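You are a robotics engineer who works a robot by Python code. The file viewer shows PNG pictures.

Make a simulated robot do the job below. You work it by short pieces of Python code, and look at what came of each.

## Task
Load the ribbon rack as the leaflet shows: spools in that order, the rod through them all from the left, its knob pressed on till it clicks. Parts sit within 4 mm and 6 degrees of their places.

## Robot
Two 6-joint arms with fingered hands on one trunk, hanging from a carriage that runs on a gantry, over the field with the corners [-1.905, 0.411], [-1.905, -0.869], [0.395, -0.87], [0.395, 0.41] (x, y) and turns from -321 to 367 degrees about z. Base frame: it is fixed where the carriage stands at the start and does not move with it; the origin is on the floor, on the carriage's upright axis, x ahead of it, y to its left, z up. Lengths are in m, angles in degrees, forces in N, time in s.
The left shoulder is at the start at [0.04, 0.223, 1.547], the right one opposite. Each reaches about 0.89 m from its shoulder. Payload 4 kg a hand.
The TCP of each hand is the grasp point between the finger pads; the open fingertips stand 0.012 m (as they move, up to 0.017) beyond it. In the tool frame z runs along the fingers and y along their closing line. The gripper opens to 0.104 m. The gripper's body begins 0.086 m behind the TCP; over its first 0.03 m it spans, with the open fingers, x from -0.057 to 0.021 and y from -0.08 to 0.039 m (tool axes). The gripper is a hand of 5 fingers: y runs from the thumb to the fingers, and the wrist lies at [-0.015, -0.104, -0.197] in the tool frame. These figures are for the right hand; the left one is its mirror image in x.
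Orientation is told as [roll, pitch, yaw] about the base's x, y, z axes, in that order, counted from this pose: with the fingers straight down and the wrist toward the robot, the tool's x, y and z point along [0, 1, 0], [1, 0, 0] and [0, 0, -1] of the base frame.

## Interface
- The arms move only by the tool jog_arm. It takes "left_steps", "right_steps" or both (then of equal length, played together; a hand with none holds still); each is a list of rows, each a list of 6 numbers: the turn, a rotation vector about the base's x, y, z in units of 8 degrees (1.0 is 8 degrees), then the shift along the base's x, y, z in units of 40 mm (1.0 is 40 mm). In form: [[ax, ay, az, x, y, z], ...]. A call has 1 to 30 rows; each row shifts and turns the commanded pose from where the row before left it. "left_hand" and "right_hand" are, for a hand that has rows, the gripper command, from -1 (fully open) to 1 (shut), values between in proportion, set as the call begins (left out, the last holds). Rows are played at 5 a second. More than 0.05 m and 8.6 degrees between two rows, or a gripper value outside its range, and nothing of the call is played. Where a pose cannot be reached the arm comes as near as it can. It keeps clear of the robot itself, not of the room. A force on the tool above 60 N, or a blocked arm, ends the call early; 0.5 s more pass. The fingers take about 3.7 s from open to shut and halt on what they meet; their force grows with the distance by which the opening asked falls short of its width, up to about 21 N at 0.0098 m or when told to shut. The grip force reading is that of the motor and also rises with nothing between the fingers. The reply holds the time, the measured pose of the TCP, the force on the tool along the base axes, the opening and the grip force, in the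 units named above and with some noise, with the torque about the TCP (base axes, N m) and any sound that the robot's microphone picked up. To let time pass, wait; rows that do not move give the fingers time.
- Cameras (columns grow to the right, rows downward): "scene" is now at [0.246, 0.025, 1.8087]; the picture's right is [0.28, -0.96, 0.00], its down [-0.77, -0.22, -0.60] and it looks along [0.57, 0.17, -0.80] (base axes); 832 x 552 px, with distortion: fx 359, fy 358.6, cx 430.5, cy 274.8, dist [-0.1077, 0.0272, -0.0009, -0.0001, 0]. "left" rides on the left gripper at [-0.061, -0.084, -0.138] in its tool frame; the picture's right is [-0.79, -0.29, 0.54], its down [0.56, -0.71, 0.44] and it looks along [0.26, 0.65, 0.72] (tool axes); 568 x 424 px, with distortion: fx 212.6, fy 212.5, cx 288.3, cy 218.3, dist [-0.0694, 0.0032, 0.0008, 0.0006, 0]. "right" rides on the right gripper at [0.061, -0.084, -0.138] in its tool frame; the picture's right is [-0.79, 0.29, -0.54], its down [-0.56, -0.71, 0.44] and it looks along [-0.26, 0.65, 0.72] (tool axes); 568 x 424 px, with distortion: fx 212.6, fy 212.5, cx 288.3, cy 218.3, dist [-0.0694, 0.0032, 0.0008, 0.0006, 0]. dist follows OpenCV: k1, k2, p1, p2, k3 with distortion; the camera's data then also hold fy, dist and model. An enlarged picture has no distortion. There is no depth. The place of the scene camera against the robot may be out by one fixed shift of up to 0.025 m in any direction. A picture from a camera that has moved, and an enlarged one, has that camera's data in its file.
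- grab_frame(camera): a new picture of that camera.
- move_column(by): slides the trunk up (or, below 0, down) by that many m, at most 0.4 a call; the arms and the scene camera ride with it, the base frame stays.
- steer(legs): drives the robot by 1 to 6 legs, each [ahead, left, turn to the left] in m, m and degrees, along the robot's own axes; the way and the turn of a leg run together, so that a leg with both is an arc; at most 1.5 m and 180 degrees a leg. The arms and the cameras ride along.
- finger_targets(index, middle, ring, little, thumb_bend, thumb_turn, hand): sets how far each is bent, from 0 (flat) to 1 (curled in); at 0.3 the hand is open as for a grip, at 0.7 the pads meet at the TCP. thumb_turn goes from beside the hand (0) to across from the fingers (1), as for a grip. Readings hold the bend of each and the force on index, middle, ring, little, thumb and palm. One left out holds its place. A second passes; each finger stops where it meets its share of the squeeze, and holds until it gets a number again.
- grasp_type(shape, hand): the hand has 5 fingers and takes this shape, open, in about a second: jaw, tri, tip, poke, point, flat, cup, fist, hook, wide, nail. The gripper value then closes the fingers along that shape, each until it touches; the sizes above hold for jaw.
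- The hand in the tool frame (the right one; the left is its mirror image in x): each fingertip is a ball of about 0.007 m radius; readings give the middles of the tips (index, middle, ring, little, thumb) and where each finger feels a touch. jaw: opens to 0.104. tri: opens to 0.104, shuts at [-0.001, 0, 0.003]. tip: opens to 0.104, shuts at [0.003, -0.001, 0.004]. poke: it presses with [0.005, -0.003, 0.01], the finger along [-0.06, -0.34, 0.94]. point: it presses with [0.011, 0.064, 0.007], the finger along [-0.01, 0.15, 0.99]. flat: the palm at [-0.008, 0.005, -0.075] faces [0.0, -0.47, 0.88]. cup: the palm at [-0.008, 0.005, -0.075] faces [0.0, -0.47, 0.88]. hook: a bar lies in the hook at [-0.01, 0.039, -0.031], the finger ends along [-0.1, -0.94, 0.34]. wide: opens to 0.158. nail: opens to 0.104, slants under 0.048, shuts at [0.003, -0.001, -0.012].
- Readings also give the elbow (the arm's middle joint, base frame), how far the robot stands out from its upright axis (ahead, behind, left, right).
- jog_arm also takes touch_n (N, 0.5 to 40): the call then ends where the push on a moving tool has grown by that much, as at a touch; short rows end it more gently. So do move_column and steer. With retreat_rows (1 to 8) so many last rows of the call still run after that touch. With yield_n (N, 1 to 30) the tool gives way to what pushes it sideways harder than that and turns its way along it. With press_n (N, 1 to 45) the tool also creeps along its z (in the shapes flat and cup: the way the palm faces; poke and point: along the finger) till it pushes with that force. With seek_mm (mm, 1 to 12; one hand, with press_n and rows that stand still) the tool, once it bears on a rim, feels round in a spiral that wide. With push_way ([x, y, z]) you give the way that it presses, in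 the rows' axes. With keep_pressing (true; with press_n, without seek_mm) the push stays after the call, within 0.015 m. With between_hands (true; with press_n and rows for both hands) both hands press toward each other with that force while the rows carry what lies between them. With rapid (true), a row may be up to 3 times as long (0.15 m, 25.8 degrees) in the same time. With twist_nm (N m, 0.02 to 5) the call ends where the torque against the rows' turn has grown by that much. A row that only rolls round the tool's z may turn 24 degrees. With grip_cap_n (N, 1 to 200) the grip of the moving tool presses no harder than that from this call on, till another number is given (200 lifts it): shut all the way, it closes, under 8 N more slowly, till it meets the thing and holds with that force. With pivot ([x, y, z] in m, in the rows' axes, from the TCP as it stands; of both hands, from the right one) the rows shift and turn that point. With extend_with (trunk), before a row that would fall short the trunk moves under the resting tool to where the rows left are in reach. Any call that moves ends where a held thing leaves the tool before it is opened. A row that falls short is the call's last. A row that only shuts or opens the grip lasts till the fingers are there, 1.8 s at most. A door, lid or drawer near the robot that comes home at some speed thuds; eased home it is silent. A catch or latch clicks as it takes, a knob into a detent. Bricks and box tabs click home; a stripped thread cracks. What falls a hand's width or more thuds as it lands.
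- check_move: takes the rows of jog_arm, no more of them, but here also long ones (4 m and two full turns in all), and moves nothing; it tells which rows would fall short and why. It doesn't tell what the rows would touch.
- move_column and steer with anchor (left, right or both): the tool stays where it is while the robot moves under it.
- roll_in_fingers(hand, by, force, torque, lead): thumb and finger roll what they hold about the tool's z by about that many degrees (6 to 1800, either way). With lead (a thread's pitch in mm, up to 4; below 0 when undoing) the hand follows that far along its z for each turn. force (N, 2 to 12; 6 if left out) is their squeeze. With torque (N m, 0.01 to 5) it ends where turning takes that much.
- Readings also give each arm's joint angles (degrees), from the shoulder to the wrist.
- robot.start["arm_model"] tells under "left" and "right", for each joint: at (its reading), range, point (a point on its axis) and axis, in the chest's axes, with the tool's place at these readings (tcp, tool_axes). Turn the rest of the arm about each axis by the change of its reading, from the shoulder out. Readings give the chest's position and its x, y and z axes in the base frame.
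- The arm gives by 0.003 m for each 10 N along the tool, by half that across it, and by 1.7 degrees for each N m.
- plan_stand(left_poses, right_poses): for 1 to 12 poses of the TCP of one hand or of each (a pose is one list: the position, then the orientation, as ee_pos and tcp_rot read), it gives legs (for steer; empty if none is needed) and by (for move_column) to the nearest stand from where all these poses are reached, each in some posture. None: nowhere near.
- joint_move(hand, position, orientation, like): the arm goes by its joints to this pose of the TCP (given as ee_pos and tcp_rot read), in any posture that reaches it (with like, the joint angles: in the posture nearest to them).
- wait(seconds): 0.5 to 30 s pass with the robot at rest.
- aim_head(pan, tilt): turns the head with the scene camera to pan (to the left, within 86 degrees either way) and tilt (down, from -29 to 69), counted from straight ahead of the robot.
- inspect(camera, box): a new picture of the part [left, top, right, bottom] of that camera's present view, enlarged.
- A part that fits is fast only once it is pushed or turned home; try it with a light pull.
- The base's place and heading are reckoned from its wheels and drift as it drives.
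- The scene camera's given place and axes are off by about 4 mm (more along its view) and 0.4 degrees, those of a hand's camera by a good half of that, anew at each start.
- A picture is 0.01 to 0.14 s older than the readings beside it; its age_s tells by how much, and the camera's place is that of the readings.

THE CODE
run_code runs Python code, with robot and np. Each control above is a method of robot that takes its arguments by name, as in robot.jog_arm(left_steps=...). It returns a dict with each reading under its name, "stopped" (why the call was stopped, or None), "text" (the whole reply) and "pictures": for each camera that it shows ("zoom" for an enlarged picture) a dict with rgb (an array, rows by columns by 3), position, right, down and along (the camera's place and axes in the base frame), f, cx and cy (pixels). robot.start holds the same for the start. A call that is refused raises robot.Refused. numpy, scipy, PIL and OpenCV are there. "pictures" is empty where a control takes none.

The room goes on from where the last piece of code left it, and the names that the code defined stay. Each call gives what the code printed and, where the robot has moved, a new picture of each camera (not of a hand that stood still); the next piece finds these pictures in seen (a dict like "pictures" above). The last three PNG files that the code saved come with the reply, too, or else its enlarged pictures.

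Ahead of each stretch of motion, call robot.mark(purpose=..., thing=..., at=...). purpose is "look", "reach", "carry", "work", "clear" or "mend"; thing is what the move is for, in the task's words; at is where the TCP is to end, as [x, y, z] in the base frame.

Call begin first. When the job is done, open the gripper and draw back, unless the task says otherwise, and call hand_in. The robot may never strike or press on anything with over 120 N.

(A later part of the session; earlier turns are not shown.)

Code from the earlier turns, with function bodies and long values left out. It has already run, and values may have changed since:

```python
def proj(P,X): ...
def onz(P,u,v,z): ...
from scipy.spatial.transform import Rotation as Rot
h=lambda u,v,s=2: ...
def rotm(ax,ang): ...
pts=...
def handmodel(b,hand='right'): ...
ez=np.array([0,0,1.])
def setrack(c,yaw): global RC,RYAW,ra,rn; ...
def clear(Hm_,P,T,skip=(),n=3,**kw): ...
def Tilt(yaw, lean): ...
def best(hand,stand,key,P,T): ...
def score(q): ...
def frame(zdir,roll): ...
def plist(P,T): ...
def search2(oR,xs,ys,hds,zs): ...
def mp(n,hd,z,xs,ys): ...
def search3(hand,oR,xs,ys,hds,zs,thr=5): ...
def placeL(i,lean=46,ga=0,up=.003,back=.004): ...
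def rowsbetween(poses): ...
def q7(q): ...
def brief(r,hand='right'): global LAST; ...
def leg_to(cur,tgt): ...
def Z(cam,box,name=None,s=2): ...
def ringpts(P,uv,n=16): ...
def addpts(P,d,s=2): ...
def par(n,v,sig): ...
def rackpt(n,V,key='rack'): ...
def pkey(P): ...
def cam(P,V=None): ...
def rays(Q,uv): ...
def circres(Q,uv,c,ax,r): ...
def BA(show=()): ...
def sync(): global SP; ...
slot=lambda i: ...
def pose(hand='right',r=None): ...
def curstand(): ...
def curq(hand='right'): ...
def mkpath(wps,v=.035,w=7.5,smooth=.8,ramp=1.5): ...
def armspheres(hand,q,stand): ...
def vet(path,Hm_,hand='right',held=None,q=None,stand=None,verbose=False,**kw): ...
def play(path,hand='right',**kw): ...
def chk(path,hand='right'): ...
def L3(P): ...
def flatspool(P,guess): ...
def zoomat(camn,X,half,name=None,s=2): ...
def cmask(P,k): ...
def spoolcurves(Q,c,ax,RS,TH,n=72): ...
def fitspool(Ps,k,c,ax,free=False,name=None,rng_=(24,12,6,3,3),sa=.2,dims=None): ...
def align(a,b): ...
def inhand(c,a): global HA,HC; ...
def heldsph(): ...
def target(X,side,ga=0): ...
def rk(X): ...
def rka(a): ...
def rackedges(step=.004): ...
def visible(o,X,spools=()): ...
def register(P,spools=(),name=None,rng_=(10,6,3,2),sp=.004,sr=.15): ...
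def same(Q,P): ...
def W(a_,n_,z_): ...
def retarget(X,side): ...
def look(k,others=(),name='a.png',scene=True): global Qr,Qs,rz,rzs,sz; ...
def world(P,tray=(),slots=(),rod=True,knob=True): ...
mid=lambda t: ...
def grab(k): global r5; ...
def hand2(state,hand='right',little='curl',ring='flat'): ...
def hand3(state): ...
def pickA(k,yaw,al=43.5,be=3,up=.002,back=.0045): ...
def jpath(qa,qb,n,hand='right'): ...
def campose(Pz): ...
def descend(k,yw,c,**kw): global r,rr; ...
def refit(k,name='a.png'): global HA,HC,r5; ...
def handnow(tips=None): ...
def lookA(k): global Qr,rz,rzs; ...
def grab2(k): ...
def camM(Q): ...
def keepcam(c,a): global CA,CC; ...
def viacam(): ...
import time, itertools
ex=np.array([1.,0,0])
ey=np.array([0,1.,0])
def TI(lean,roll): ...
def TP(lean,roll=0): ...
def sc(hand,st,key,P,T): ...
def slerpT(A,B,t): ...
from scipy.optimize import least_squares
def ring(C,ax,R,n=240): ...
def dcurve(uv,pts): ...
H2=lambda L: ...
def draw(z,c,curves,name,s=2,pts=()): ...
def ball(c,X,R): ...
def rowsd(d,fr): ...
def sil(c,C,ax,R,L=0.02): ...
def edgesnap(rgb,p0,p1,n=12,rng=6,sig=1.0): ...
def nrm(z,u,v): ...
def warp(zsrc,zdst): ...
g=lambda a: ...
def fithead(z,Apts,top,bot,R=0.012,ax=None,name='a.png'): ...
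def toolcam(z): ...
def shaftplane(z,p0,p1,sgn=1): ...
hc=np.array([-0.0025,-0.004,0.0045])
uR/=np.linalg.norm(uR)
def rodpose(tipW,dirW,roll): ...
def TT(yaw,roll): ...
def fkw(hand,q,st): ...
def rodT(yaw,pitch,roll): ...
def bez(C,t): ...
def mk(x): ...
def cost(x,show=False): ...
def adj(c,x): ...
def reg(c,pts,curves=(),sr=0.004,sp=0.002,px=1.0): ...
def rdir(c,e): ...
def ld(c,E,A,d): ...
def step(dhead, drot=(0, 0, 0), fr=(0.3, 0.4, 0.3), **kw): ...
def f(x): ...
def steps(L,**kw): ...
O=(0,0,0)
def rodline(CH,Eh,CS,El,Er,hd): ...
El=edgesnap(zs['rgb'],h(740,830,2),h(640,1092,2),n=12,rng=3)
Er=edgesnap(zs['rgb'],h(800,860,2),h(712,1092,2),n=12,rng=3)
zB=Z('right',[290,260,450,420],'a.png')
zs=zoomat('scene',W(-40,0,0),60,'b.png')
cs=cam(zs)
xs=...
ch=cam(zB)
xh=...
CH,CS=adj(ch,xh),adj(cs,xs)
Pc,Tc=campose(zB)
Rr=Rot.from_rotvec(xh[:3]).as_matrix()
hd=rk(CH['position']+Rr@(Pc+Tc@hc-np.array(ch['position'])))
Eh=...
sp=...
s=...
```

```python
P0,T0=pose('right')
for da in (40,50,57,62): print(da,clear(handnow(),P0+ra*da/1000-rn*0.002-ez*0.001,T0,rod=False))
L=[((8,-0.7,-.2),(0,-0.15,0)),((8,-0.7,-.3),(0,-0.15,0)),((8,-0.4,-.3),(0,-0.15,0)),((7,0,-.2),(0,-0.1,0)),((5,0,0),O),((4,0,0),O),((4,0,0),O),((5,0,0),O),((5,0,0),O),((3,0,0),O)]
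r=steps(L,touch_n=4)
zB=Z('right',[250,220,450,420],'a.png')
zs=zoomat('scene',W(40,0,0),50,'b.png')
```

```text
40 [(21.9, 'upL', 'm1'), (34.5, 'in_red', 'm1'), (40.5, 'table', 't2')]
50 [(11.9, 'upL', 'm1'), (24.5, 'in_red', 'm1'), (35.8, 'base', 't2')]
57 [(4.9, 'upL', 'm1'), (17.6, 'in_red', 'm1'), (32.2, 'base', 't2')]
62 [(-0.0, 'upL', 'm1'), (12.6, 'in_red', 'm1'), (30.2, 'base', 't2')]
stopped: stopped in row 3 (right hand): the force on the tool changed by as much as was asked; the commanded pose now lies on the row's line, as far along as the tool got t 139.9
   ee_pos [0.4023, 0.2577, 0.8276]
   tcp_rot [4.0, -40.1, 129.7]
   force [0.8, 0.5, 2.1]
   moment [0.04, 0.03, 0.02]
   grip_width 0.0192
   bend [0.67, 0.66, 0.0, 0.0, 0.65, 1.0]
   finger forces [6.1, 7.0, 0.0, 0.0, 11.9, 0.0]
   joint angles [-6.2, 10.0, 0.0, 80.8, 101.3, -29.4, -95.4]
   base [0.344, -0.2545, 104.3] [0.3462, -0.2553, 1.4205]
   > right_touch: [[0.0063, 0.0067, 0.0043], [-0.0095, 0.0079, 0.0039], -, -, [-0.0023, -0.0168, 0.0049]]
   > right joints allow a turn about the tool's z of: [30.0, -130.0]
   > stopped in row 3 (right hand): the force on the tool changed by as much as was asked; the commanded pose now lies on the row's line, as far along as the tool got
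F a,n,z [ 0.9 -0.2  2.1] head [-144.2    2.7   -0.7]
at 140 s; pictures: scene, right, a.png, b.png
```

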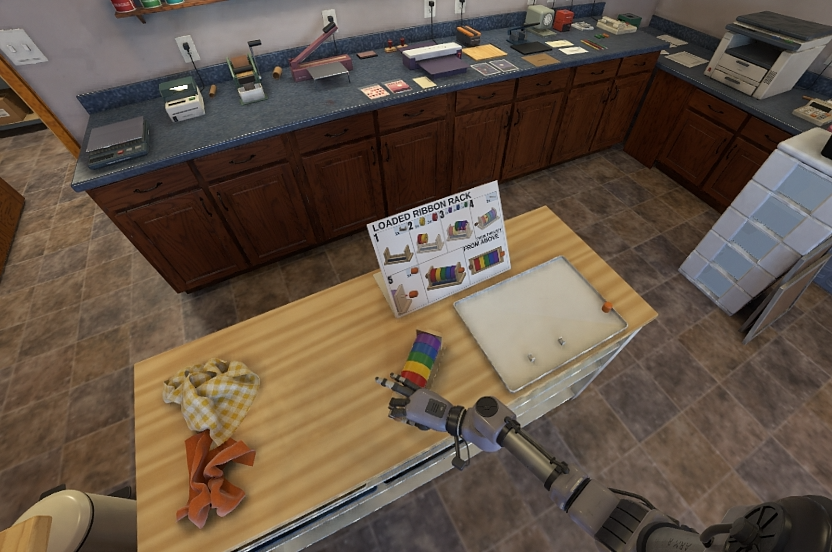

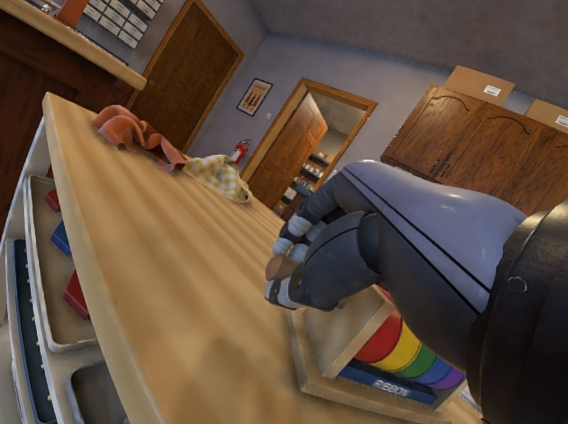

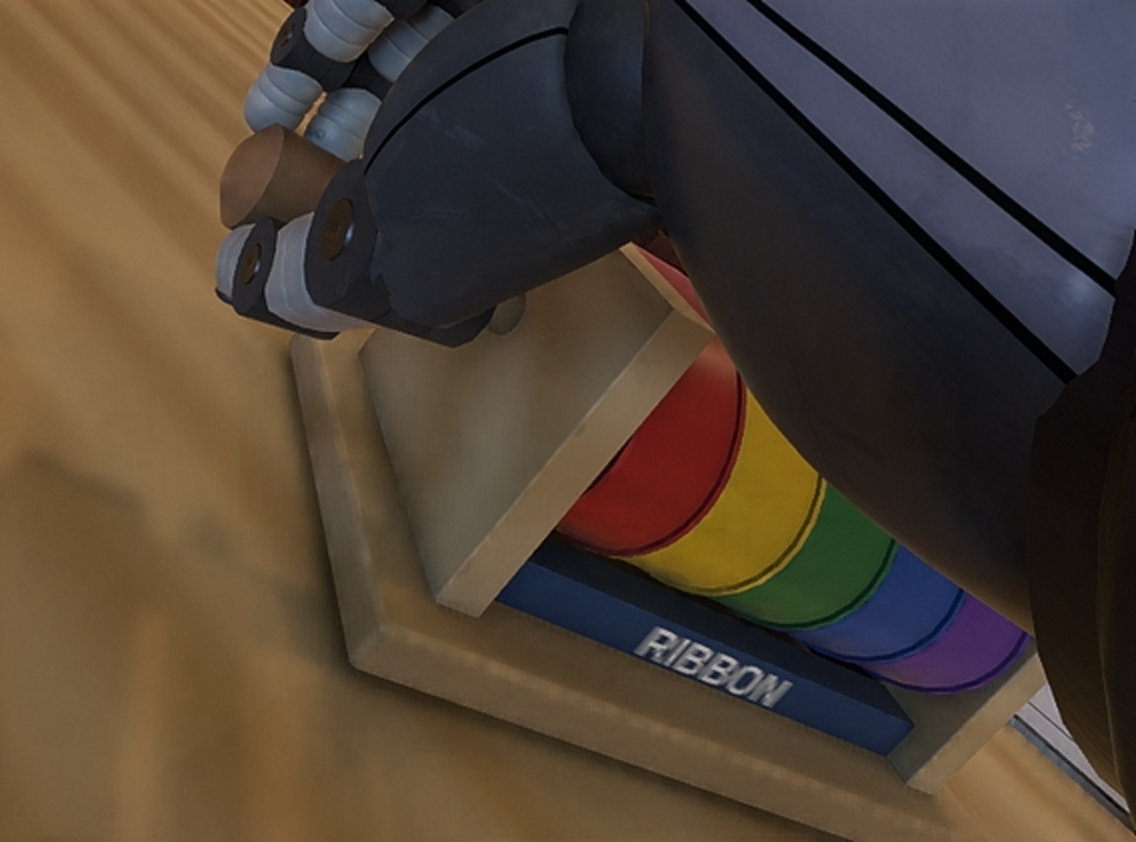

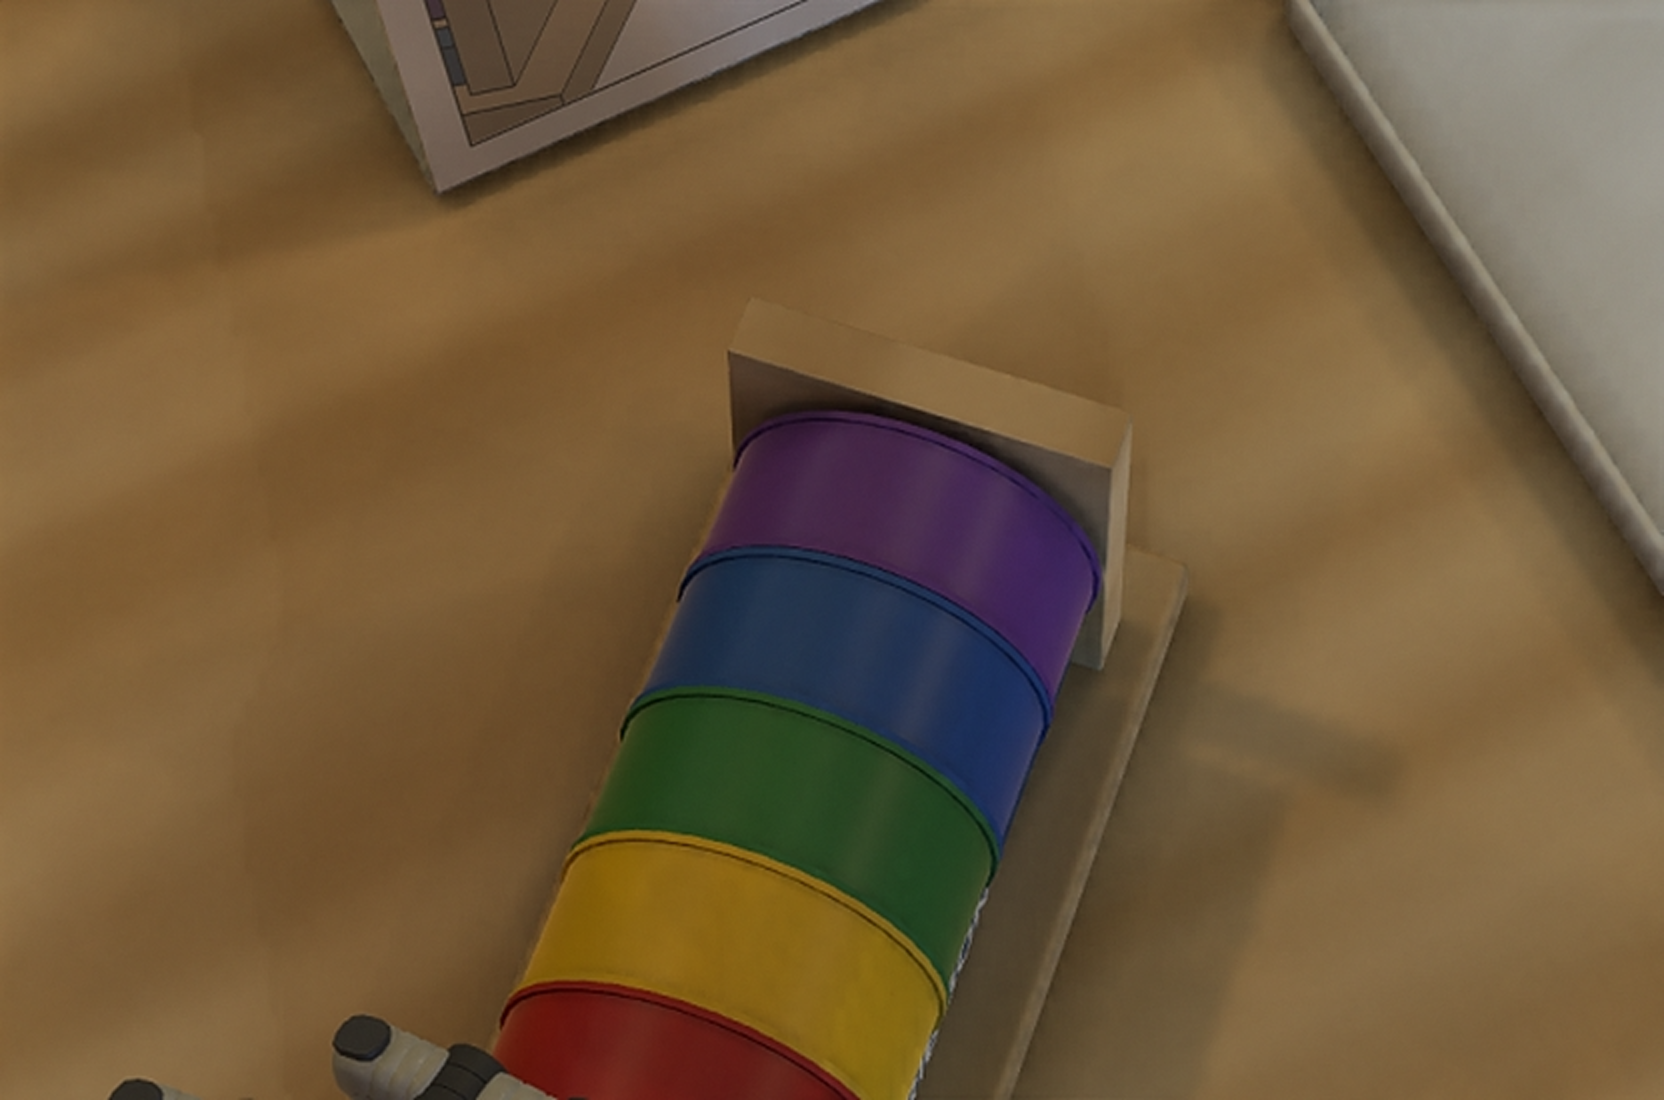

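```python
cs=cam(zs)
xs=reg(cs,[(W(72.7,-35.8,29.2),(1111,470)),(W(84.3,-35.8,29.2),(1132,417)),(W(72.7,35.8,29.2),(727,350)),(W(84.3,35.8,29.2),(751,298))])
print('leaflet corner',onz(cs,*h(438,192,2),0.763))
ch=cam(zB)
xh=reg(ch,[(W(-84.3,35.8,-48.2),(358,352)),(W(-84.3,-35.8,-48.2),(436,600)),(W(-72.7,-35.8,-48.2),(478,618)),(W(72.7,-35.8,-48.2),(907,784)),(W(84.3,-35.8,-48.2),(932,795)),(W(-84.3,-35.8,29.2),(674,309)),(W(-72.7,-35.8,29.2),(715,335))],[(np.array([W(-84.3,35.8,29.2),W(-84.3,-35.8,29.2)]),[(621,249)])])
CH,CS=adj(ch,xh),adj(cs,xs)
Pc,Tc=campose(zB); Rr=Rot.from_rotvec(xh[:3]).as_matrix()
hd=rk(CH['position']+Rr@(Pc+Tc@hc-np.array(ch['position']))); print('head',hd,'rigid dir',np.round(np.degrees([(Rr@Tc@uR)@rn,(Rr@Tc@uR)[2]]),2))
sp={'red':([(590,550),(630,557),(675,540),(715,500),(740,440),(746,390)],[(500,1022),(530,988),(600,981),(690,1000),(780,1042),(850,1093)]),
'yellow':([(690,594),(730,596),(775,573),(808,533),(825,485)],[(565,870),(595,836),(660,830),(750,851),(850,900),(925,963),(947,1005)]),
'green':([(770,629),(810,630),(850,612),(882,580),(898,546)],[(620,732),(650,694),(715,687),(805,706),(900,752),(975,815),(999,860)]),
'blue':([(850,663),(885,664),(925,646),(955,615),(968,594)],[(678,592),(708,553),(770,545),(860,563),(955,608),(1030,670),(1053,715)]),
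'purple':([(920,693),(955,694),(995,678),(1025,648)],[(734,460),(765,420),(830,410),(915,425),(1005,467),(1080,530),(1103,578)])}
for (k,(ph,ps)),a0 in zip(sp.items(),(-40,-12,16,44,72)):
    s=least_squares(lambda x:np.r_[dcurve(proj(CH,ring(W(*x),ra,0.0348)),H2(ph)),dcurve(proj(CS,ring(W(*x),ra,0.0348)),H2(ps))],[a0,0,-7]); print(k,np.round(s.x,1),np.round(s.fun.max(),1))
```

```text
reg [-1.1 -1.9  2.2  0.3 -0.  -0.1] [ 0.1  0.2 -0.2 -1.   0.3  0.9 -0.3 -0. ]
leaflet corner [0.5215 0.5393 0.763 ]
reg [ 0.5 -1.6 -0.4 -0.7 -1.9 -0.3] [ 0.2  0.1 -0.7  0.3 -0.  -0.2 -0.3  0.   0.7 -0.2  0.2  0.2  0.4 -0.7  0.7]
head [-147.8    1.6   -0.8] rigid dir [ 1.14 -0.87]
red [-42.5  -0.3  -6.5] 1.5
yellow [-14.4  -0.5  -6.9] 1.5
green [13.4 -0.4 -6.8] 1.7
blue [42.  -0.4 -6.8] 2.3
purple [70.2 -0.6 -6.6] 2.0
at 140 s; pictures: none, as the robot has not moved
```

```python
L=[((6,-0.5,0.1),O),((6,-0.4,0.1),O),((4,0,0),O),((4,0,0),O),((4,0,0),O),((5,0,0),O),((5,0,0),O),((4,0,0),O)]
r=steps(L,touch_n=7)
zB=Z('right',[230,200,450,420],'a.png')
zs=zoomat('scene',W(40,0,0),50,'b.png')
```

```text
stopped: None t 142.2
   ee_pos [0.4305, 0.2807, 0.8272]
   tcp_rot [3.9, -40.1, 129.7]
   force [-3.2, -0.8, 0.2]
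   moment [0.0, 0.01, 0.03]
   grip_width 0.0192
   bend [0.67, 0.66, 0.0, 0.0, 0.65, 1.0]
   finger forces [5.8, 7.2, 0.0, 0.0, 11.4, 0.0]
   joint angles [-2.7, 14.2, 0.0, 75.7, 107.3, -31.4, -97.8]
   base [0.344, -0.2546, 104.3] [0.3457, -0.2555, 1.4205]
   > right_touch: [[0.0063, 0.007, 0.0043], [-0.0097, 0.0078, 0.0039], -, -, [-0.0017, -0.0166, 0.0049]]
   > right joints allow a turn about the tool's z of: [20.0, -130.0]
F a,n,z [-2.9  1.6  0.2] head [-107.9   -0.1   -1.1]
at 142 s; pictures: scene, right, a.png, b.png
```

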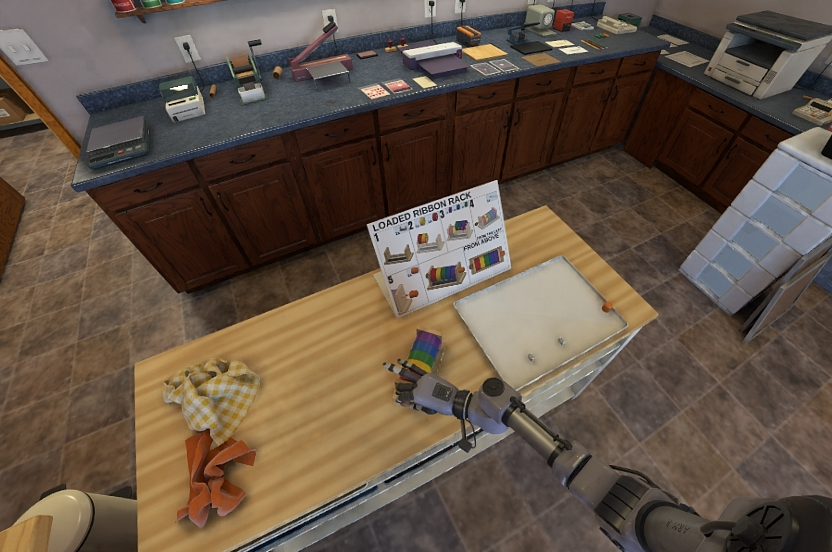

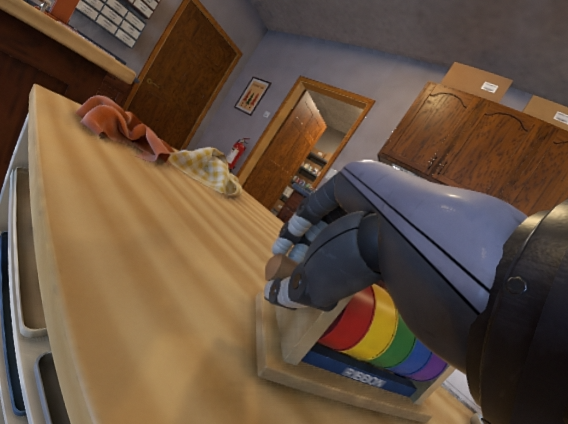

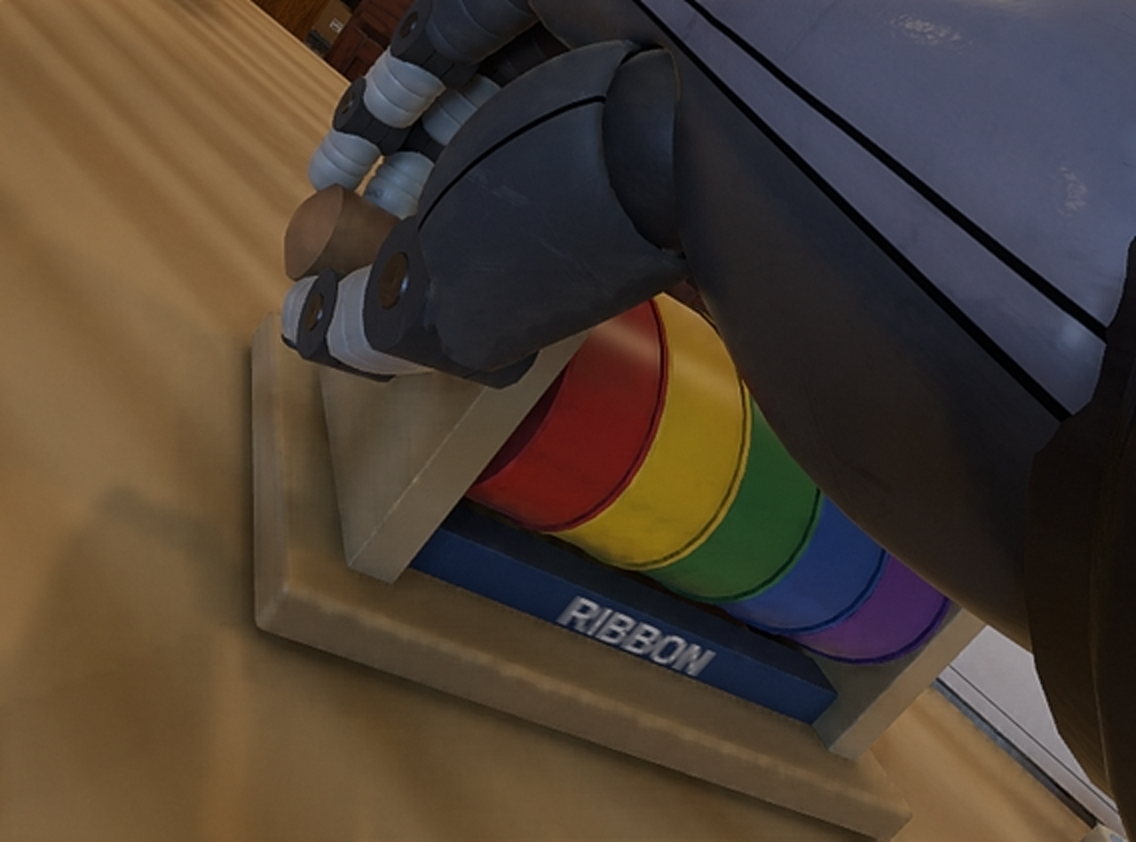

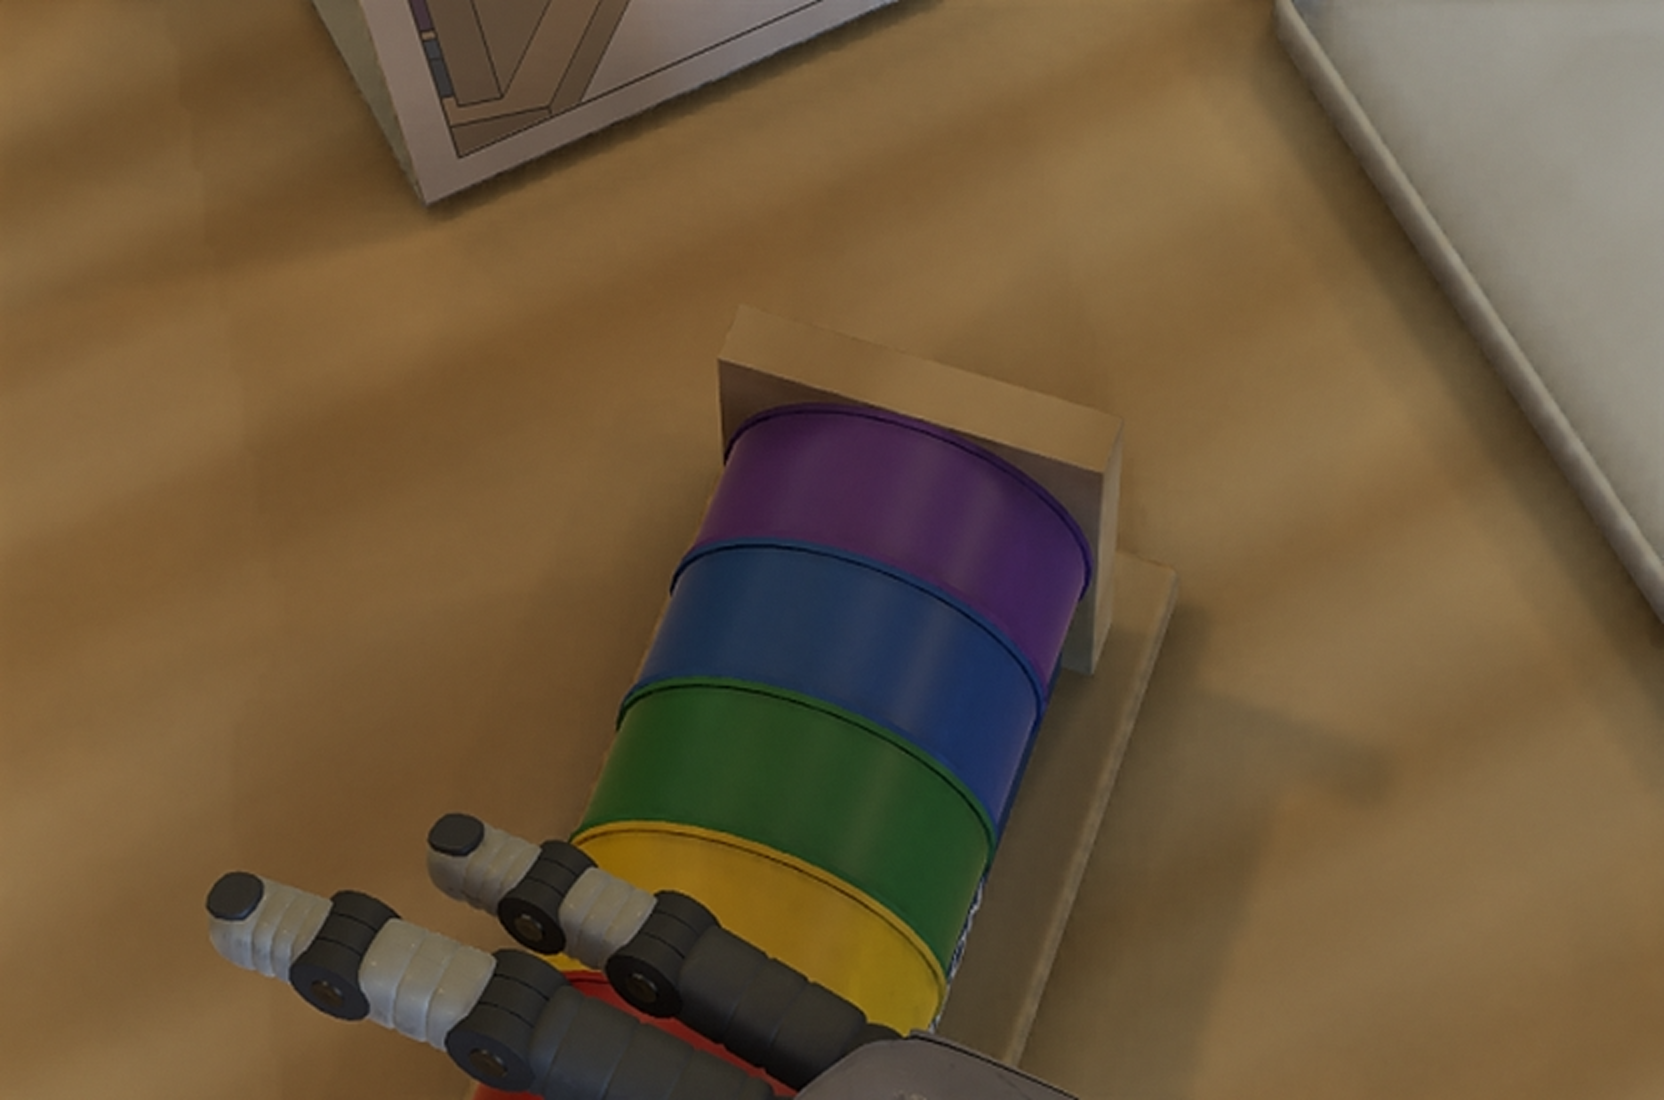

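```python
print(LAST['stands out'],LAST['left_ee_pos'],LAST['left_tcp_rot'],LAST['left_elbow'])
KN=np.array([1.115,0.267,0.780])
pk=np.array([0.06,-0.34,0.94]); pk/=np.linalg.norm(pk); pkp=np.array([-0.005,-0.003,0.01])
def Lpose(yaw,down,roll,a=-109):
    d=rotm(ez,RYAW+yaw)@rotm(ey,down)@ex
    T=frame(d,roll)@align(pk,np.array([0,0,1.]))
    return W(a,0,-1)-T@pkp,T
print(np.round(frame(ex,0),2),np.round(frame(ex,60),2))
t0=time.time()
for st in [(0.385,-0.04,83,1.31),(0.385,-0.04,83,1.42),(0.385,0.02,83,1.42),(0.385,0.0,70,1.42),(0.385,-0.06,70,1.31),(0.385,-0.06,95,1.31),(0.385,-0.04,95,1.42),(0.385,-0.1,95,1.25)]:
    a=[(round(min(sc('right',st,'kp',KN+ez*dz,Tilt(y,50)) for dz in (0,0.05))),y) for y in (70,90,105)]
    b=[(round(min(sc('right',st,'kq',W(aa,0,0),TI(-40,ro)) for aa in (100,140))),ro) for ro in (-20,0,20)]
    c=sorted([(round(sc('left',st,'lb',*Lpose(y,dn,ro))),y,dn,ro) for y in (0,-15) for dn in (10,25) for ro in (-60,-30,0,30,60,90)])[::-1][:4]
    print(st,a,b,c)
print(time.time()-t0)
```

```text
[0.578, 0.131, 0.57, 0.382] [-0.1297, -0.0134, 0.982] [0.1, -0.1, 104.3] [-0.1157, -0.4332, 1.2227]
[[0. 0. 1.]
 [1. 0. 0.]
 [0. 1. 0.]] [[-0.    0.    1.  ]
 [ 0.5  -0.87  0.  ]
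 [ 0.87  0.5   0.  ]]
(0.385, -0.04, 83, 1.31) [(33, 70), (12, 90), (-99, 105)] [(12, -20), (19, 0), (25, 20)] [(24, 0, 25, 60), (21, -15, 25, 30), (12, 0, 25, 90), (11, -15, 25, 60)]
(0.385, -0.04, 83, 1.42) [(-7, 70), (-99, 90), (-99, 105)] [(-99, -20), (-99, 0), (-99, 20)] [(8, -15, 10, 90), (3, 0, 10, 90), (1, 0, 25, 90), (1, 0, 25, 60)]
(0.385, 0.02, 83, 1.42) [(11, 70), (-99, 90), (-99, 105)] [(13, -20), (19, 0), (-99, 20)] [(8, 0, 10, 60), (6, -15, 10, 90), (3, 0, 10, 90), (1, 0, 25, 60)]
(0.385, 0.0, 70, 1.42) [(-99, 70), (-99, 90), (6, 105)] [(-99, -20), (-99, 0), (-99, 20)] [(9, 0, 10, 60), (6, -15, 10, 60), (4, -15, 10, 90), (3, 0, 25, 90)]
(0.385, -0.06, 70, 1.31) [(25, 70), (12, 90), (13, 105)] [(-99, -20), (-99, 0), (-99, 20)] [(24, 0, 25, 90), (23, -15, 25, 60), (19, 0, 25, 60), (14, -15, 25, 90)]
(0.385, -0.06, 95, 1.31) [(36, 70), (17, 90), (10, 105)] [(14, -20), (26, 0), (32, 20)] [(17, 0, 25, 30), (14, 0, 25, 60), (13, -15, 25, 30), (9, 0, 10, 30)]
(0.385, -0.04, 95, 1.42) [(6, 70), (-99, 90), (-99, 105)] [(-99, -20), (-99, 0), (-99, 20)] [(10, -15, 10, 90), (6, 0, 10, 90), (-99, 0, 25, 90), (-99, 0, 25, 60)]
(0.385, -0.1, 95, 1.25) [(36, 70), (-99, 90), (-99, 105)] [(9, -20), (21, 0), (30, 20)] [(16, 0, 25, 30), (16, 0, 10, 30), (16, -15, 25, 30), (13, 0, 25, 60)]
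4.342525005340576
at 142 s; pictures: none, as the robot has not moved
```

```python
Hf=handmodel([1,1,1,1,1],'left'); print([np.shape(a) for a in Hf])
pts,rad,lab=Hf
for l in np.unique(lab): m=lab==l; print(l,np.round(pts[m][0]*1000),np.round(pts[m][-1]*1000),np.round(rad[m][0]*1000),end=' ; ')
fn=np.array([0,0.88,0.47]); fn/=np.linalg.norm(fn); fp=np.array([0.0,0.034,-0.048])
def Fpose(yaw,down,roll,a=-110):
    Tb=np.c_[ey,ex,-ez]; Tb=align(Tb@fn,ex)@Tb
    T=rotm(ez,RYAW+yaw)@rotm(ey,down)@rotm(ex,roll)@Tb
    return W(a,0,-1)-T@fp,T
print()
for st in [(0.385,-0.04,83,1.31),(0.385,-0.08,83,1.28),(0.385,-0.06,90,1.31),(0.385,-0.1,90,1.25),(0.385,-0.02,83,1.36)]:
    a=[(round(min(sc('right',st,'kp',KN+ez*dz,Tilt(y,50)) for dz in (0,0.05))),y) for y in (70,80,90)]
    b=[(round(min(sc('right',st,'kq',W(aa,0,0),TI(-40,ro)) for aa in (100,140))),ro) for ro in (0,20)]
    c=sorted([(round(min(sc('left',st,'lb',*Fpose(y,dn,ro,aa)) for aa in (-110,-145))),y,dn,ro) for y in (0,-10) for dn in (0,12) for ro in (-30,0,20)])[::-1][:7]
    print(st,a,b,c)
for ro in (-30,0,20): print(clear(Hf,*Fpose(0,5,ro),rod=False))
```

```text
[(133, 4), (133,)]
Traceback (most recent call last):
  File "code129", line 2, in <module>
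    pts,rad,lab=Hf
    ^^^^^^^^^^^
ValueError: not enough values to unpack (expected 3, got 2)
at 142 s; pictures: none, as the robot has not moved
```

```python
pts,lab=Hf
for l in np.unique(lab): m=lab==l; print(l,np.round(pts[m][0]*1000),np.round(pts[m][-1]*1000),end=' ; ')
fn=np.array([0,0.88,0.47]); fn/=np.linalg.norm(fn); fp=np.array([0.0,0.034,-0.048])
def Fpose(yaw,down,roll,a=-110):
    Tb=np.c_[ey,ex,-ez]; Tb=align(Tb@fn,ex)@Tb
    T=rotm(ez,RYAW+yaw)@rotm(ey,down)@rotm(ex,roll)@Tb
    return W(a,0,-1)-T@fp,T
print()
for st in [(0.385,-0.04,83,1.31),(0.385,-0.08,83,1.28),(0.385,-0.06,90,1.31),(0.385,-0.1,90,1.25),(0.385,-0.02,83,1.36)]:
    a=[(round(min(sc('right',st,'kp',KN+ez*dz,Tilt(y,50)) for dz in (0,0.05))),y) for y in (70,80,90)]
    b=[(round(min(sc('right',st,'kq',W(aa,0,0),TI(-40,ro)) for aa in (100,140))),ro) for ro in (0,20)]
    c=sorted([(round(min(sc('left',st,'lb',*Fpose(y,dn,ro,aa)) for aa in (-110,-145))),y,dn,ro) for y in (0,-10) for dn in (0,12) for ro in (-30,0,20)])[::-1][:7]
    print(st,a,b,c)
for ro in (-30,0,20): print(clear(Hf,*Fpose(0,5,ro),rod=False))
```

```text
cam [ -64.  -93. -145.   20.] [ -20.  -70. -140.   10.] ; i0 [ -9.  22. -78.  10.] [ -9.  -4. -39.   8.] ; i1 [ -9.  -4. -39.   8.] [-10. -21. -19.   8.] ; i2 [-10. -21. -19.   8.] [-11. -32.  -7.   7.] ; l0 [ 47.  16. -87.  10.] [ 51.   1. -49.   8.] ; l1 [ 51.   1. -49.   8.] [ 53. -13. -31.   8.] ; l2 [ 53. -13. -31.   8.] [ 55. -26. -20.   7.] ; m0 [ 10.  30. -80.  10.] [ 10.  12. -31.   9.] ; m1 [ 10.  12. -31.   9.] [ 10. -12. -17.   8.] ; m2 [ 10. -12. -17.   8.] [ 10. -30. -14.   7.] ; palm [ -7.  22. -78.  13.] [  36.  -45. -122.   20.] ; r0 [ 29.  26. -82.  10.] [ 31.   8. -38.   9.] ; r1 [ 31.   8. -38.   9.] [ 32. -15. -21.   8.] ; r2 [ 32. -15. -21.   8.] [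 31. -30. -14.   7.] ; t0 [  -2.  -30. -100.   19.] [ -1.  -1. -58.  12.] ; t1 [ -1.  -1. -58.  12.] [ -0.  17. -29.  10.] ; t2 [ -0.  17. -29.  10.] [ -0.  30. -12.   8.] ; thenar [ -2. -21. -95.  20.] [ -2.  -5. -81.  19.] ; wrist [  15.  -58. -135.   36.] [  15. -104. -197.   50.] ; 
(0.385, -0.04, 83, 1.31) [(33, 70), (23, 80), (12, 90)] [(19, 0), (25, 20)] [(8, -10, 0, -30), (3, 0, 0, -30), (1, -10, 12, -30), (1, -10, 0, 0), (-99, 0, 12, 20), (-99, 0, 12, 0), (-99, 0, 12, -30)]
(0.385, -0.08, 83, 1.28) [(37, 70), (28, 80), (18, 90)] [(19, 0), (23, 20)] [(7, -10, 0, -30), (3, 0, 0, -30), (1, -10, 12, -30), (0, -10, 0, 0), (-99, 0, 12, 20), (-99, 0, 12, 0), (-99, 0, 12, -30)]
(0.385, -0.06, 90, 1.31) [(35, 70), (25, 80), (14, 90)] [(23, 0), (29, 20)] [(4, -10, 0, -30), (-99, 0, 12, 20), (-99, 0, 12, 0), (-99, 0, 12, -30), (-99, 0, 0, 20), (-99, 0, 0, 0), (-99, 0, 0, -30)]
(0.385, -0.1, 90, 1.25) [(44, 70), (34, 80), (23, 90)] [(19, 0), (26, 20)] [(0, -10, 0, -30), (-99, 0, 12, 20), (-99, 0, 12, 0), (-99, 0, 12, -30), (-99, 0, 0, 20), (-99, 0, 0, 0), (-99, 0, 0, -30)]
(0.385, -0.02, 83, 1.36) [(25, 70), (14, 80), (3, 90)] [(24, 0), (18, 20)] [(10, -10, 0, -30), (7, 0, 0, -30), (5, -10, 0, 0), (4, -10, 12, -30), (2, -10, 0, 20), (1, 0, 0, 0), (0, 0, 12, -30)]
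[(-16.7, 'table', 'l2'), (6.9, 'upL', 't2'), (9.5, 'base', 't2')]
[(-9.9, 'table', 'i2'), (5.0, 'base', 't2'), (7.3, 'upL', 't2')]
[(-9.7, 'table', 'i2'), (7.0, 'base', 't2'), (7.2, 'upL', 't2')]
at 142 s; pictures: none, as the robot has not moved
```

```python
Hs=handmodel([.7]*5,'left')
def Jpose(yaw,down,roll,a=-110):
    d=rotm(ez,RYAW+yaw)@rotm(ey,down)@ex; T=frame(d,roll)
    return W(a,0,-1)-T@np.array([0.0,0.003,0.010]),T
ok=[]
for y in (-30,-20,-10,0,10):
  for dn in (10,20,30,40):
    for ro in range(-120,61,20):
        cl=clear(Hs,*Jpose(y,dn,ro),rod=False,n=1)[0][0]
        if cl>12: ok.append((y,dn,ro,cl))
print(len(ok))
t0=time.time()
for st in [(0.385,-0.08,85,1.28),(0.385,-0.07,95,1.30)]:
    out=[]
    for y,dn,ro,cl in ok:
        P,T=Jpose(y,dn,ro); q=best('left',st,'lb',P,T)
        if q is not None and score(q)>10: out.append((round(np.degrees(np.arccos(T[:,2]@ra))),round(np.degrees(np.arccos((T@pk)@ra))),round(score(q)),y,dn,ro,cl,np.round(q).astype(int).tolist()))
    print(st); [print(' ',o) for o in sorted(out)[:14]]
    print('  poke'); [print(' ',o) for o in sorted(out,key=lambda o:o[1])[:4]]
print(time.time()-t0)
```

```text
77
(0.385, -0.08, 85, 1.28)
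  (22, 42, 12, -10, 20, -40, 15.6, [-29, -11, 103, 118, -40, -92])
  (30, 45, 15, 0, 30, 40, 12.7, [-21, -8, 112, 83, -67, -123])
  (30, 48, 15, 0, 30, 20, 17.1, [-25, -8, 110, 92, -57, -116])
  (30, 50, 12, 0, 30, 0, 18.6, [-28, -11, 110, 98, -48, -109])
  (31, 47, 19, -10, 30, 20, 12.2, [-19, -4, 107, 93, -65, -112])
  (31, 50, 10, 10, 30, 40, 16.6, [-27, -13, 115, 80, -60, -127])
  (31, 50, 17, -10, 30, 0, 16.9, [-23, -6, 108, 97, -55, -102])
  (31, 51, 12, -10, 30, -20, 18.4, [-28, -11, 110, 96, -45, -90])
  (36, 54, 16, -20, 30, -20, 16.8, [-23, -7, 108, 95, -52, -84])
  (36, 56, 13, -30, 20, -60, 17.1, [-26, -10, 108, 90, -44, -47])
  (41, 61, 15, -30, 30, -40, 16.7, [-23, -8, 110, 85, -52, -60])
  poke
  (22, 42, 12, -10, 20, -40, 15.6, [-29, -11, 103, 118, -40, -92])
  (30, 45, 15, 0, 30, 40, 12.7, [-21, -8, 112, 83, -67, -123])
  (31, 47, 19, -10, 30, 20, 12.2, [-19, -4, 107, 93, -65, -112])
  (30, 48, 15, 0, 30, 20, 17.1, [-25, -8, 110, 92, -57, -116])
(0.385, -0.07, 95, 1.3)
  (31, 47, 11, -10, 30, 20, 12.2, [-15, -12, 99, 85, -76, -115])
  poke
  (31, 47, 11, -10, 30, 20, 12.2, [-15, -12, 99, 85, -76, -115])
2.599921703338623
at 142 s; pictures: none, as the robot has not moved
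```

```python
def qq(hand,st,key,P,T):
    q=best(hand,st,key,P,T); return None if q is None else np.round(q).astype(int).tolist()
for st in [(0.385,-0.08,85,1.28),(0.385,-0.08,77,1.26),(0.385,-0.10,72,1.22)]:
    print(st)
    for y in (0,-15):
        for dn in (20,30,45,60):
            print('  L',y,dn,[(ro,qq('left',st,'lb',*Jpose(y,dn,ro)),clear(Hs,*Jpose(y,dn,ro),rod=False,n=1,skip=('upL',))[0][:3]) for ro in (-30,0)])
    print('  Rpick',[qq('right',st,'kp',KN,Tilt(y,50)) for y in (70,80)])
    print('  Rpress',[(ro,qq('right',st,'kq',W(105,0,0),TI(-40,ro))) for ro in (-20,0,20)])
```

```text
(0.385, -0.08, 85, 1.28)
  L 0 20 [(-30, None, (16.8, 'table', 'wrist')), (0, None, (-2.3, 'table', 'wrist'))]
  L 0 30 [(-30, [-34, -19, 111, 100, -35, -94], (15.9, 'upL', 'i2')), (0, [-28, -11, 110, 98, -48, -109], (18.6, 'upL', 'i2'))]
  L 0 45 [(-30, None, (14.3, 'upL', 'i2')), (0, None, (16.1, 'upL', 'm1'))]
  L 0 60 [(-30, None, (12.9, 'upL', 'i2')), (0, None, (9.5, 'upL', 'm1'))]
  L -15 20 [(-30, [-25, -6, 100, 117, -48, -95], (-0.1, 'table', 'wrist')), (0, [-18, -1, 95, 115, -63, -114], (-19.6, 'table', 'wrist'))]
  L -15 30 [(-30, [-28, -12, 111, 92, -44, -78], (18.2, 'upL', 'i2')), (0, [-21, -4, 106, 97, -59, -100], (14.2, 'upL', 'r2'))]
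  L -15 45 [(-30, None, (16.6, 'upL', 'i2')), (0, [-22, -14, 117, 66, -64, -81], (12.7, 'upL', 'r2'))]
  L -15 60 [(-30, None, (11.0, 'upL', 'm1')), (0, None, (7.2, 'upL', 'm1'))]
  Rpick [[-1, 35, 66, -29, -43, 24], [-7, 38, 69, -27, -33, 22]]
  Rpress [(-20, [40, 1, 55, 39, -103, -23]), (0, [32, 7, 65, 59, -96, -32]), (20, [28, 13, 63, 79, -89, -47])]
(0.385, -0.08, 77, 1.26)
  L 0 20 [(-30, None, (16.8, 'table', 'wrist')), (0, None, (-2.3, 'table', 'wrist'))]
  L 0 30 [(-30, [-38, -15, 118, 108, -27, -97], (15.9, 'upL', 'i2')), (0, [-33, -6, 116, 106, -38, -110], (18.6, 'upL', 'i2'))]
  L 0 45 [(-30, None, (14.3, 'upL', 'i2')), (0, [-35, -21, 127, 61, -46, -81], (16.1, 'upL', 'm1'))]
  L 0 60 [(-30, None, (12.9, 'upL', 'i2')), (0, None, (9.5, 'upL', 'm1'))]
  L -15 20 [(-30, None, (-0.1, 'table', 'wrist')), (0, None, (-19.6, 'table', 'wrist'))]
  L -15 30 [(-30, [-33, -7, 118, 97, -35, -78], (18.2, 'upL', 'i2')), (0, [-26, 3, 114, 104, -48, -100], (14.2, 'upL', 'r2'))]
  L -15 45 [(-30, [-34, -22, 127, 55, -45, -56], (16.6, 'upL', 'i2')), (0, [-27, -8, 125, 68, -55, -76], (12.7, 'upL', 'r2'))]
  L -15 60 [(-30, None, (11.0, 'upL', 'm1')), (0, [-24, -22, 130, 39, -71, -66], (7.2, 'upL', 'm1'))]
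  Rpick [[10, 26, 65, -31, -42, 11], [5, 29, 69, -24, -35, 3]]
  Rpress [(-20, [49, -7, 41, 33, -100, -28]), (0, [40, -2, 55, 51, -98, -35]), (20, [36, 4, 55, 71, -93, -49])]
(0.385, -0.1, 72, 1.22)
  L 0 20 [(-30, None, (16.8, 'table', 'wrist')), (0, None, (-2.3, 'table', 'wrist'))]
  L 0 30 [(-30, [-40, -18, 127, 95, -23, -83], (15.9, 'upL', 'i2')), (0, [-35, -3, 125, 100, -31, -101], (18.6, 'upL', 'i2'))]
  L 0 45 [(-30, None, (14.3, 'upL', 'i2')), (0, [-34, -20, 134, 54, -45, -71], (16.1, 'upL', 'm1'))]
  L 0 60 [(-30, None, (12.9, 'upL', 'i2')), (0, None, (9.5, 'upL', 'm1'))]
  L -15 20 [(-30, None, (-0.1, 'table', 'wrist')), (0, None, (-19.6, 'table', 'wrist'))]
  L -15 30 [(-30, [-35, -5, 127, 89, -29, -66], (18.2, 'upL', 'i2')), (0, [-28, 8, 122, 105, -39, -94], (14.2, 'upL', 'r2'))]
  L -15 45 [(-30, [-34, -22, 134, 47, -45, -45], (16.6, 'upL', 'i2')), (0, [-28, -4, 132, 64, -51, -64], (12.7, 'upL', 'r2'))]
  L -15 60 [(-30, None, (11.0, 'upL', 'm1')), (0, [-22, -17, 136, 37, -71, -55], (7.2, 'upL', 'm1'))]
  Rpick [[20, 20, 64, -31, -45, -1], [15, 23, 70, -20, -39, -12]]
  Rpress [(-20, None), (0, [50, -7, 42, 48, -97, -37]), (20, [45, -2, 46, 67, -94, -49])]
at 142 s; pictures: none, as the robot has not moved
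```

```python
P0,T0=pose('right')
Pend=P0-ra*0.03-rn*0.05+ez*0.13; Tend=rotm(ez,-12)@rotm(ra,-18)@T0
path=mkpath([(P0,T0),(P0-ra*0.006-T0[:,2]*0.025,T0),(P0-ra*0.02-T0[:,2]*0.05+ez*0.02,rotm(ra,-4)@T0),(Pend,Tend)],v=0.03)
vet(path,handmodel([.54,.54,0,0,.54],'right'),'right',rod=False); txt=robot.check_move(right_steps=rowsbetween(path))['text']; print(txt[:120])
robot.mark(purpose='clear',thing='rod',at=Pend.tolist())
r=robot.finger_targets(hand='right',index=.54,middle=.54,thumb_bend=.5); brief(r,'right'); print(r['right_fingertips'])
ft=np.array(r['right_fingertips'])
if txt.startswith('every') and ft[4,1]<-0.028 and ft[0,1]>0.022:
    r=play(path,'right')
    zB=zoomat('right',RC,90,'a.png')
```

```text
rows 7 hand [(6.1, 'upL', 'm2', 0), (8.7, 'upL', 'm2', 1), (18.1, 'upL', 'm2', 2)] arm (97.4, 'table', 'arm', 0)
 q end [-17.  -1. 120.  19. -46. -20.] min margin 22 max q6 -28 max dq 22 ik err 0.1
every row is in reach
right fingertips at the last pose, as now bent (base frame): [[0.432, 0.231, 0.959], [0.446, 0.24,
stopped: None t 143.5
   ee_pos [0.4317, 0.2814, 0.8279]
   tcp_rot [3.9, -40.2, 129.7]
   force [-0.5, 0.2, -0.7]
   moment [0.0, 0.0, 0.01]
   grip_width 0.0472
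   bend [0.54, 0.54, 0.0, 0.0, 0.57, 1.0]
   finger forces [0.1, 0.0, 0.0, 0.0, 0.1, 0.0]
   joint angles [-2.7, 14.2, 0.0, 75.7, 107.3, -31.3, -97.7]
   base [0.344, -0.2546, 104.3] [0.346, -0.2556, 1.4205]
   > left_mean force: [0.05, 0.19, 0.29]
   > right_mean force: [-0.44, 0.1, 0.01]
[[0.0077, 0.0278, 0.004], [-0.0093, 0.0285, 0.0035], [-0.0346, 0.098, -0.0244], [-0.0591, 0.075, -0.0359], [0.0, -0.0336, 0.0034]]
stopped: None t 145.1
   ee_pos [0.4427, 0.2219, 0.9589]
   tcp_rot [2.9, -22.2, 118.0]
   force [0.3, 0.2, -0.8]
   moment [0.01, 0.04, 0.0]
   grip_width 0.0468
   bend [0.54, 0.54, 0.0, 0.0, 0.57, 1.0]
   finger forces [0.0, 0.0, 0.1, 0.0, 0.0, 0.0]
   joint angles [-17.5, -1.0, 0.0, 120.1, 19.2, -46.3, -19.9]
   base [0.344, -0.2546, 104.3] [0.3457, -0.2557, 1.4205]
   > right joints allow a turn about the tool's z of: [20.0, -110.0]
at 145 s; pictures: scene, right, a.png
```

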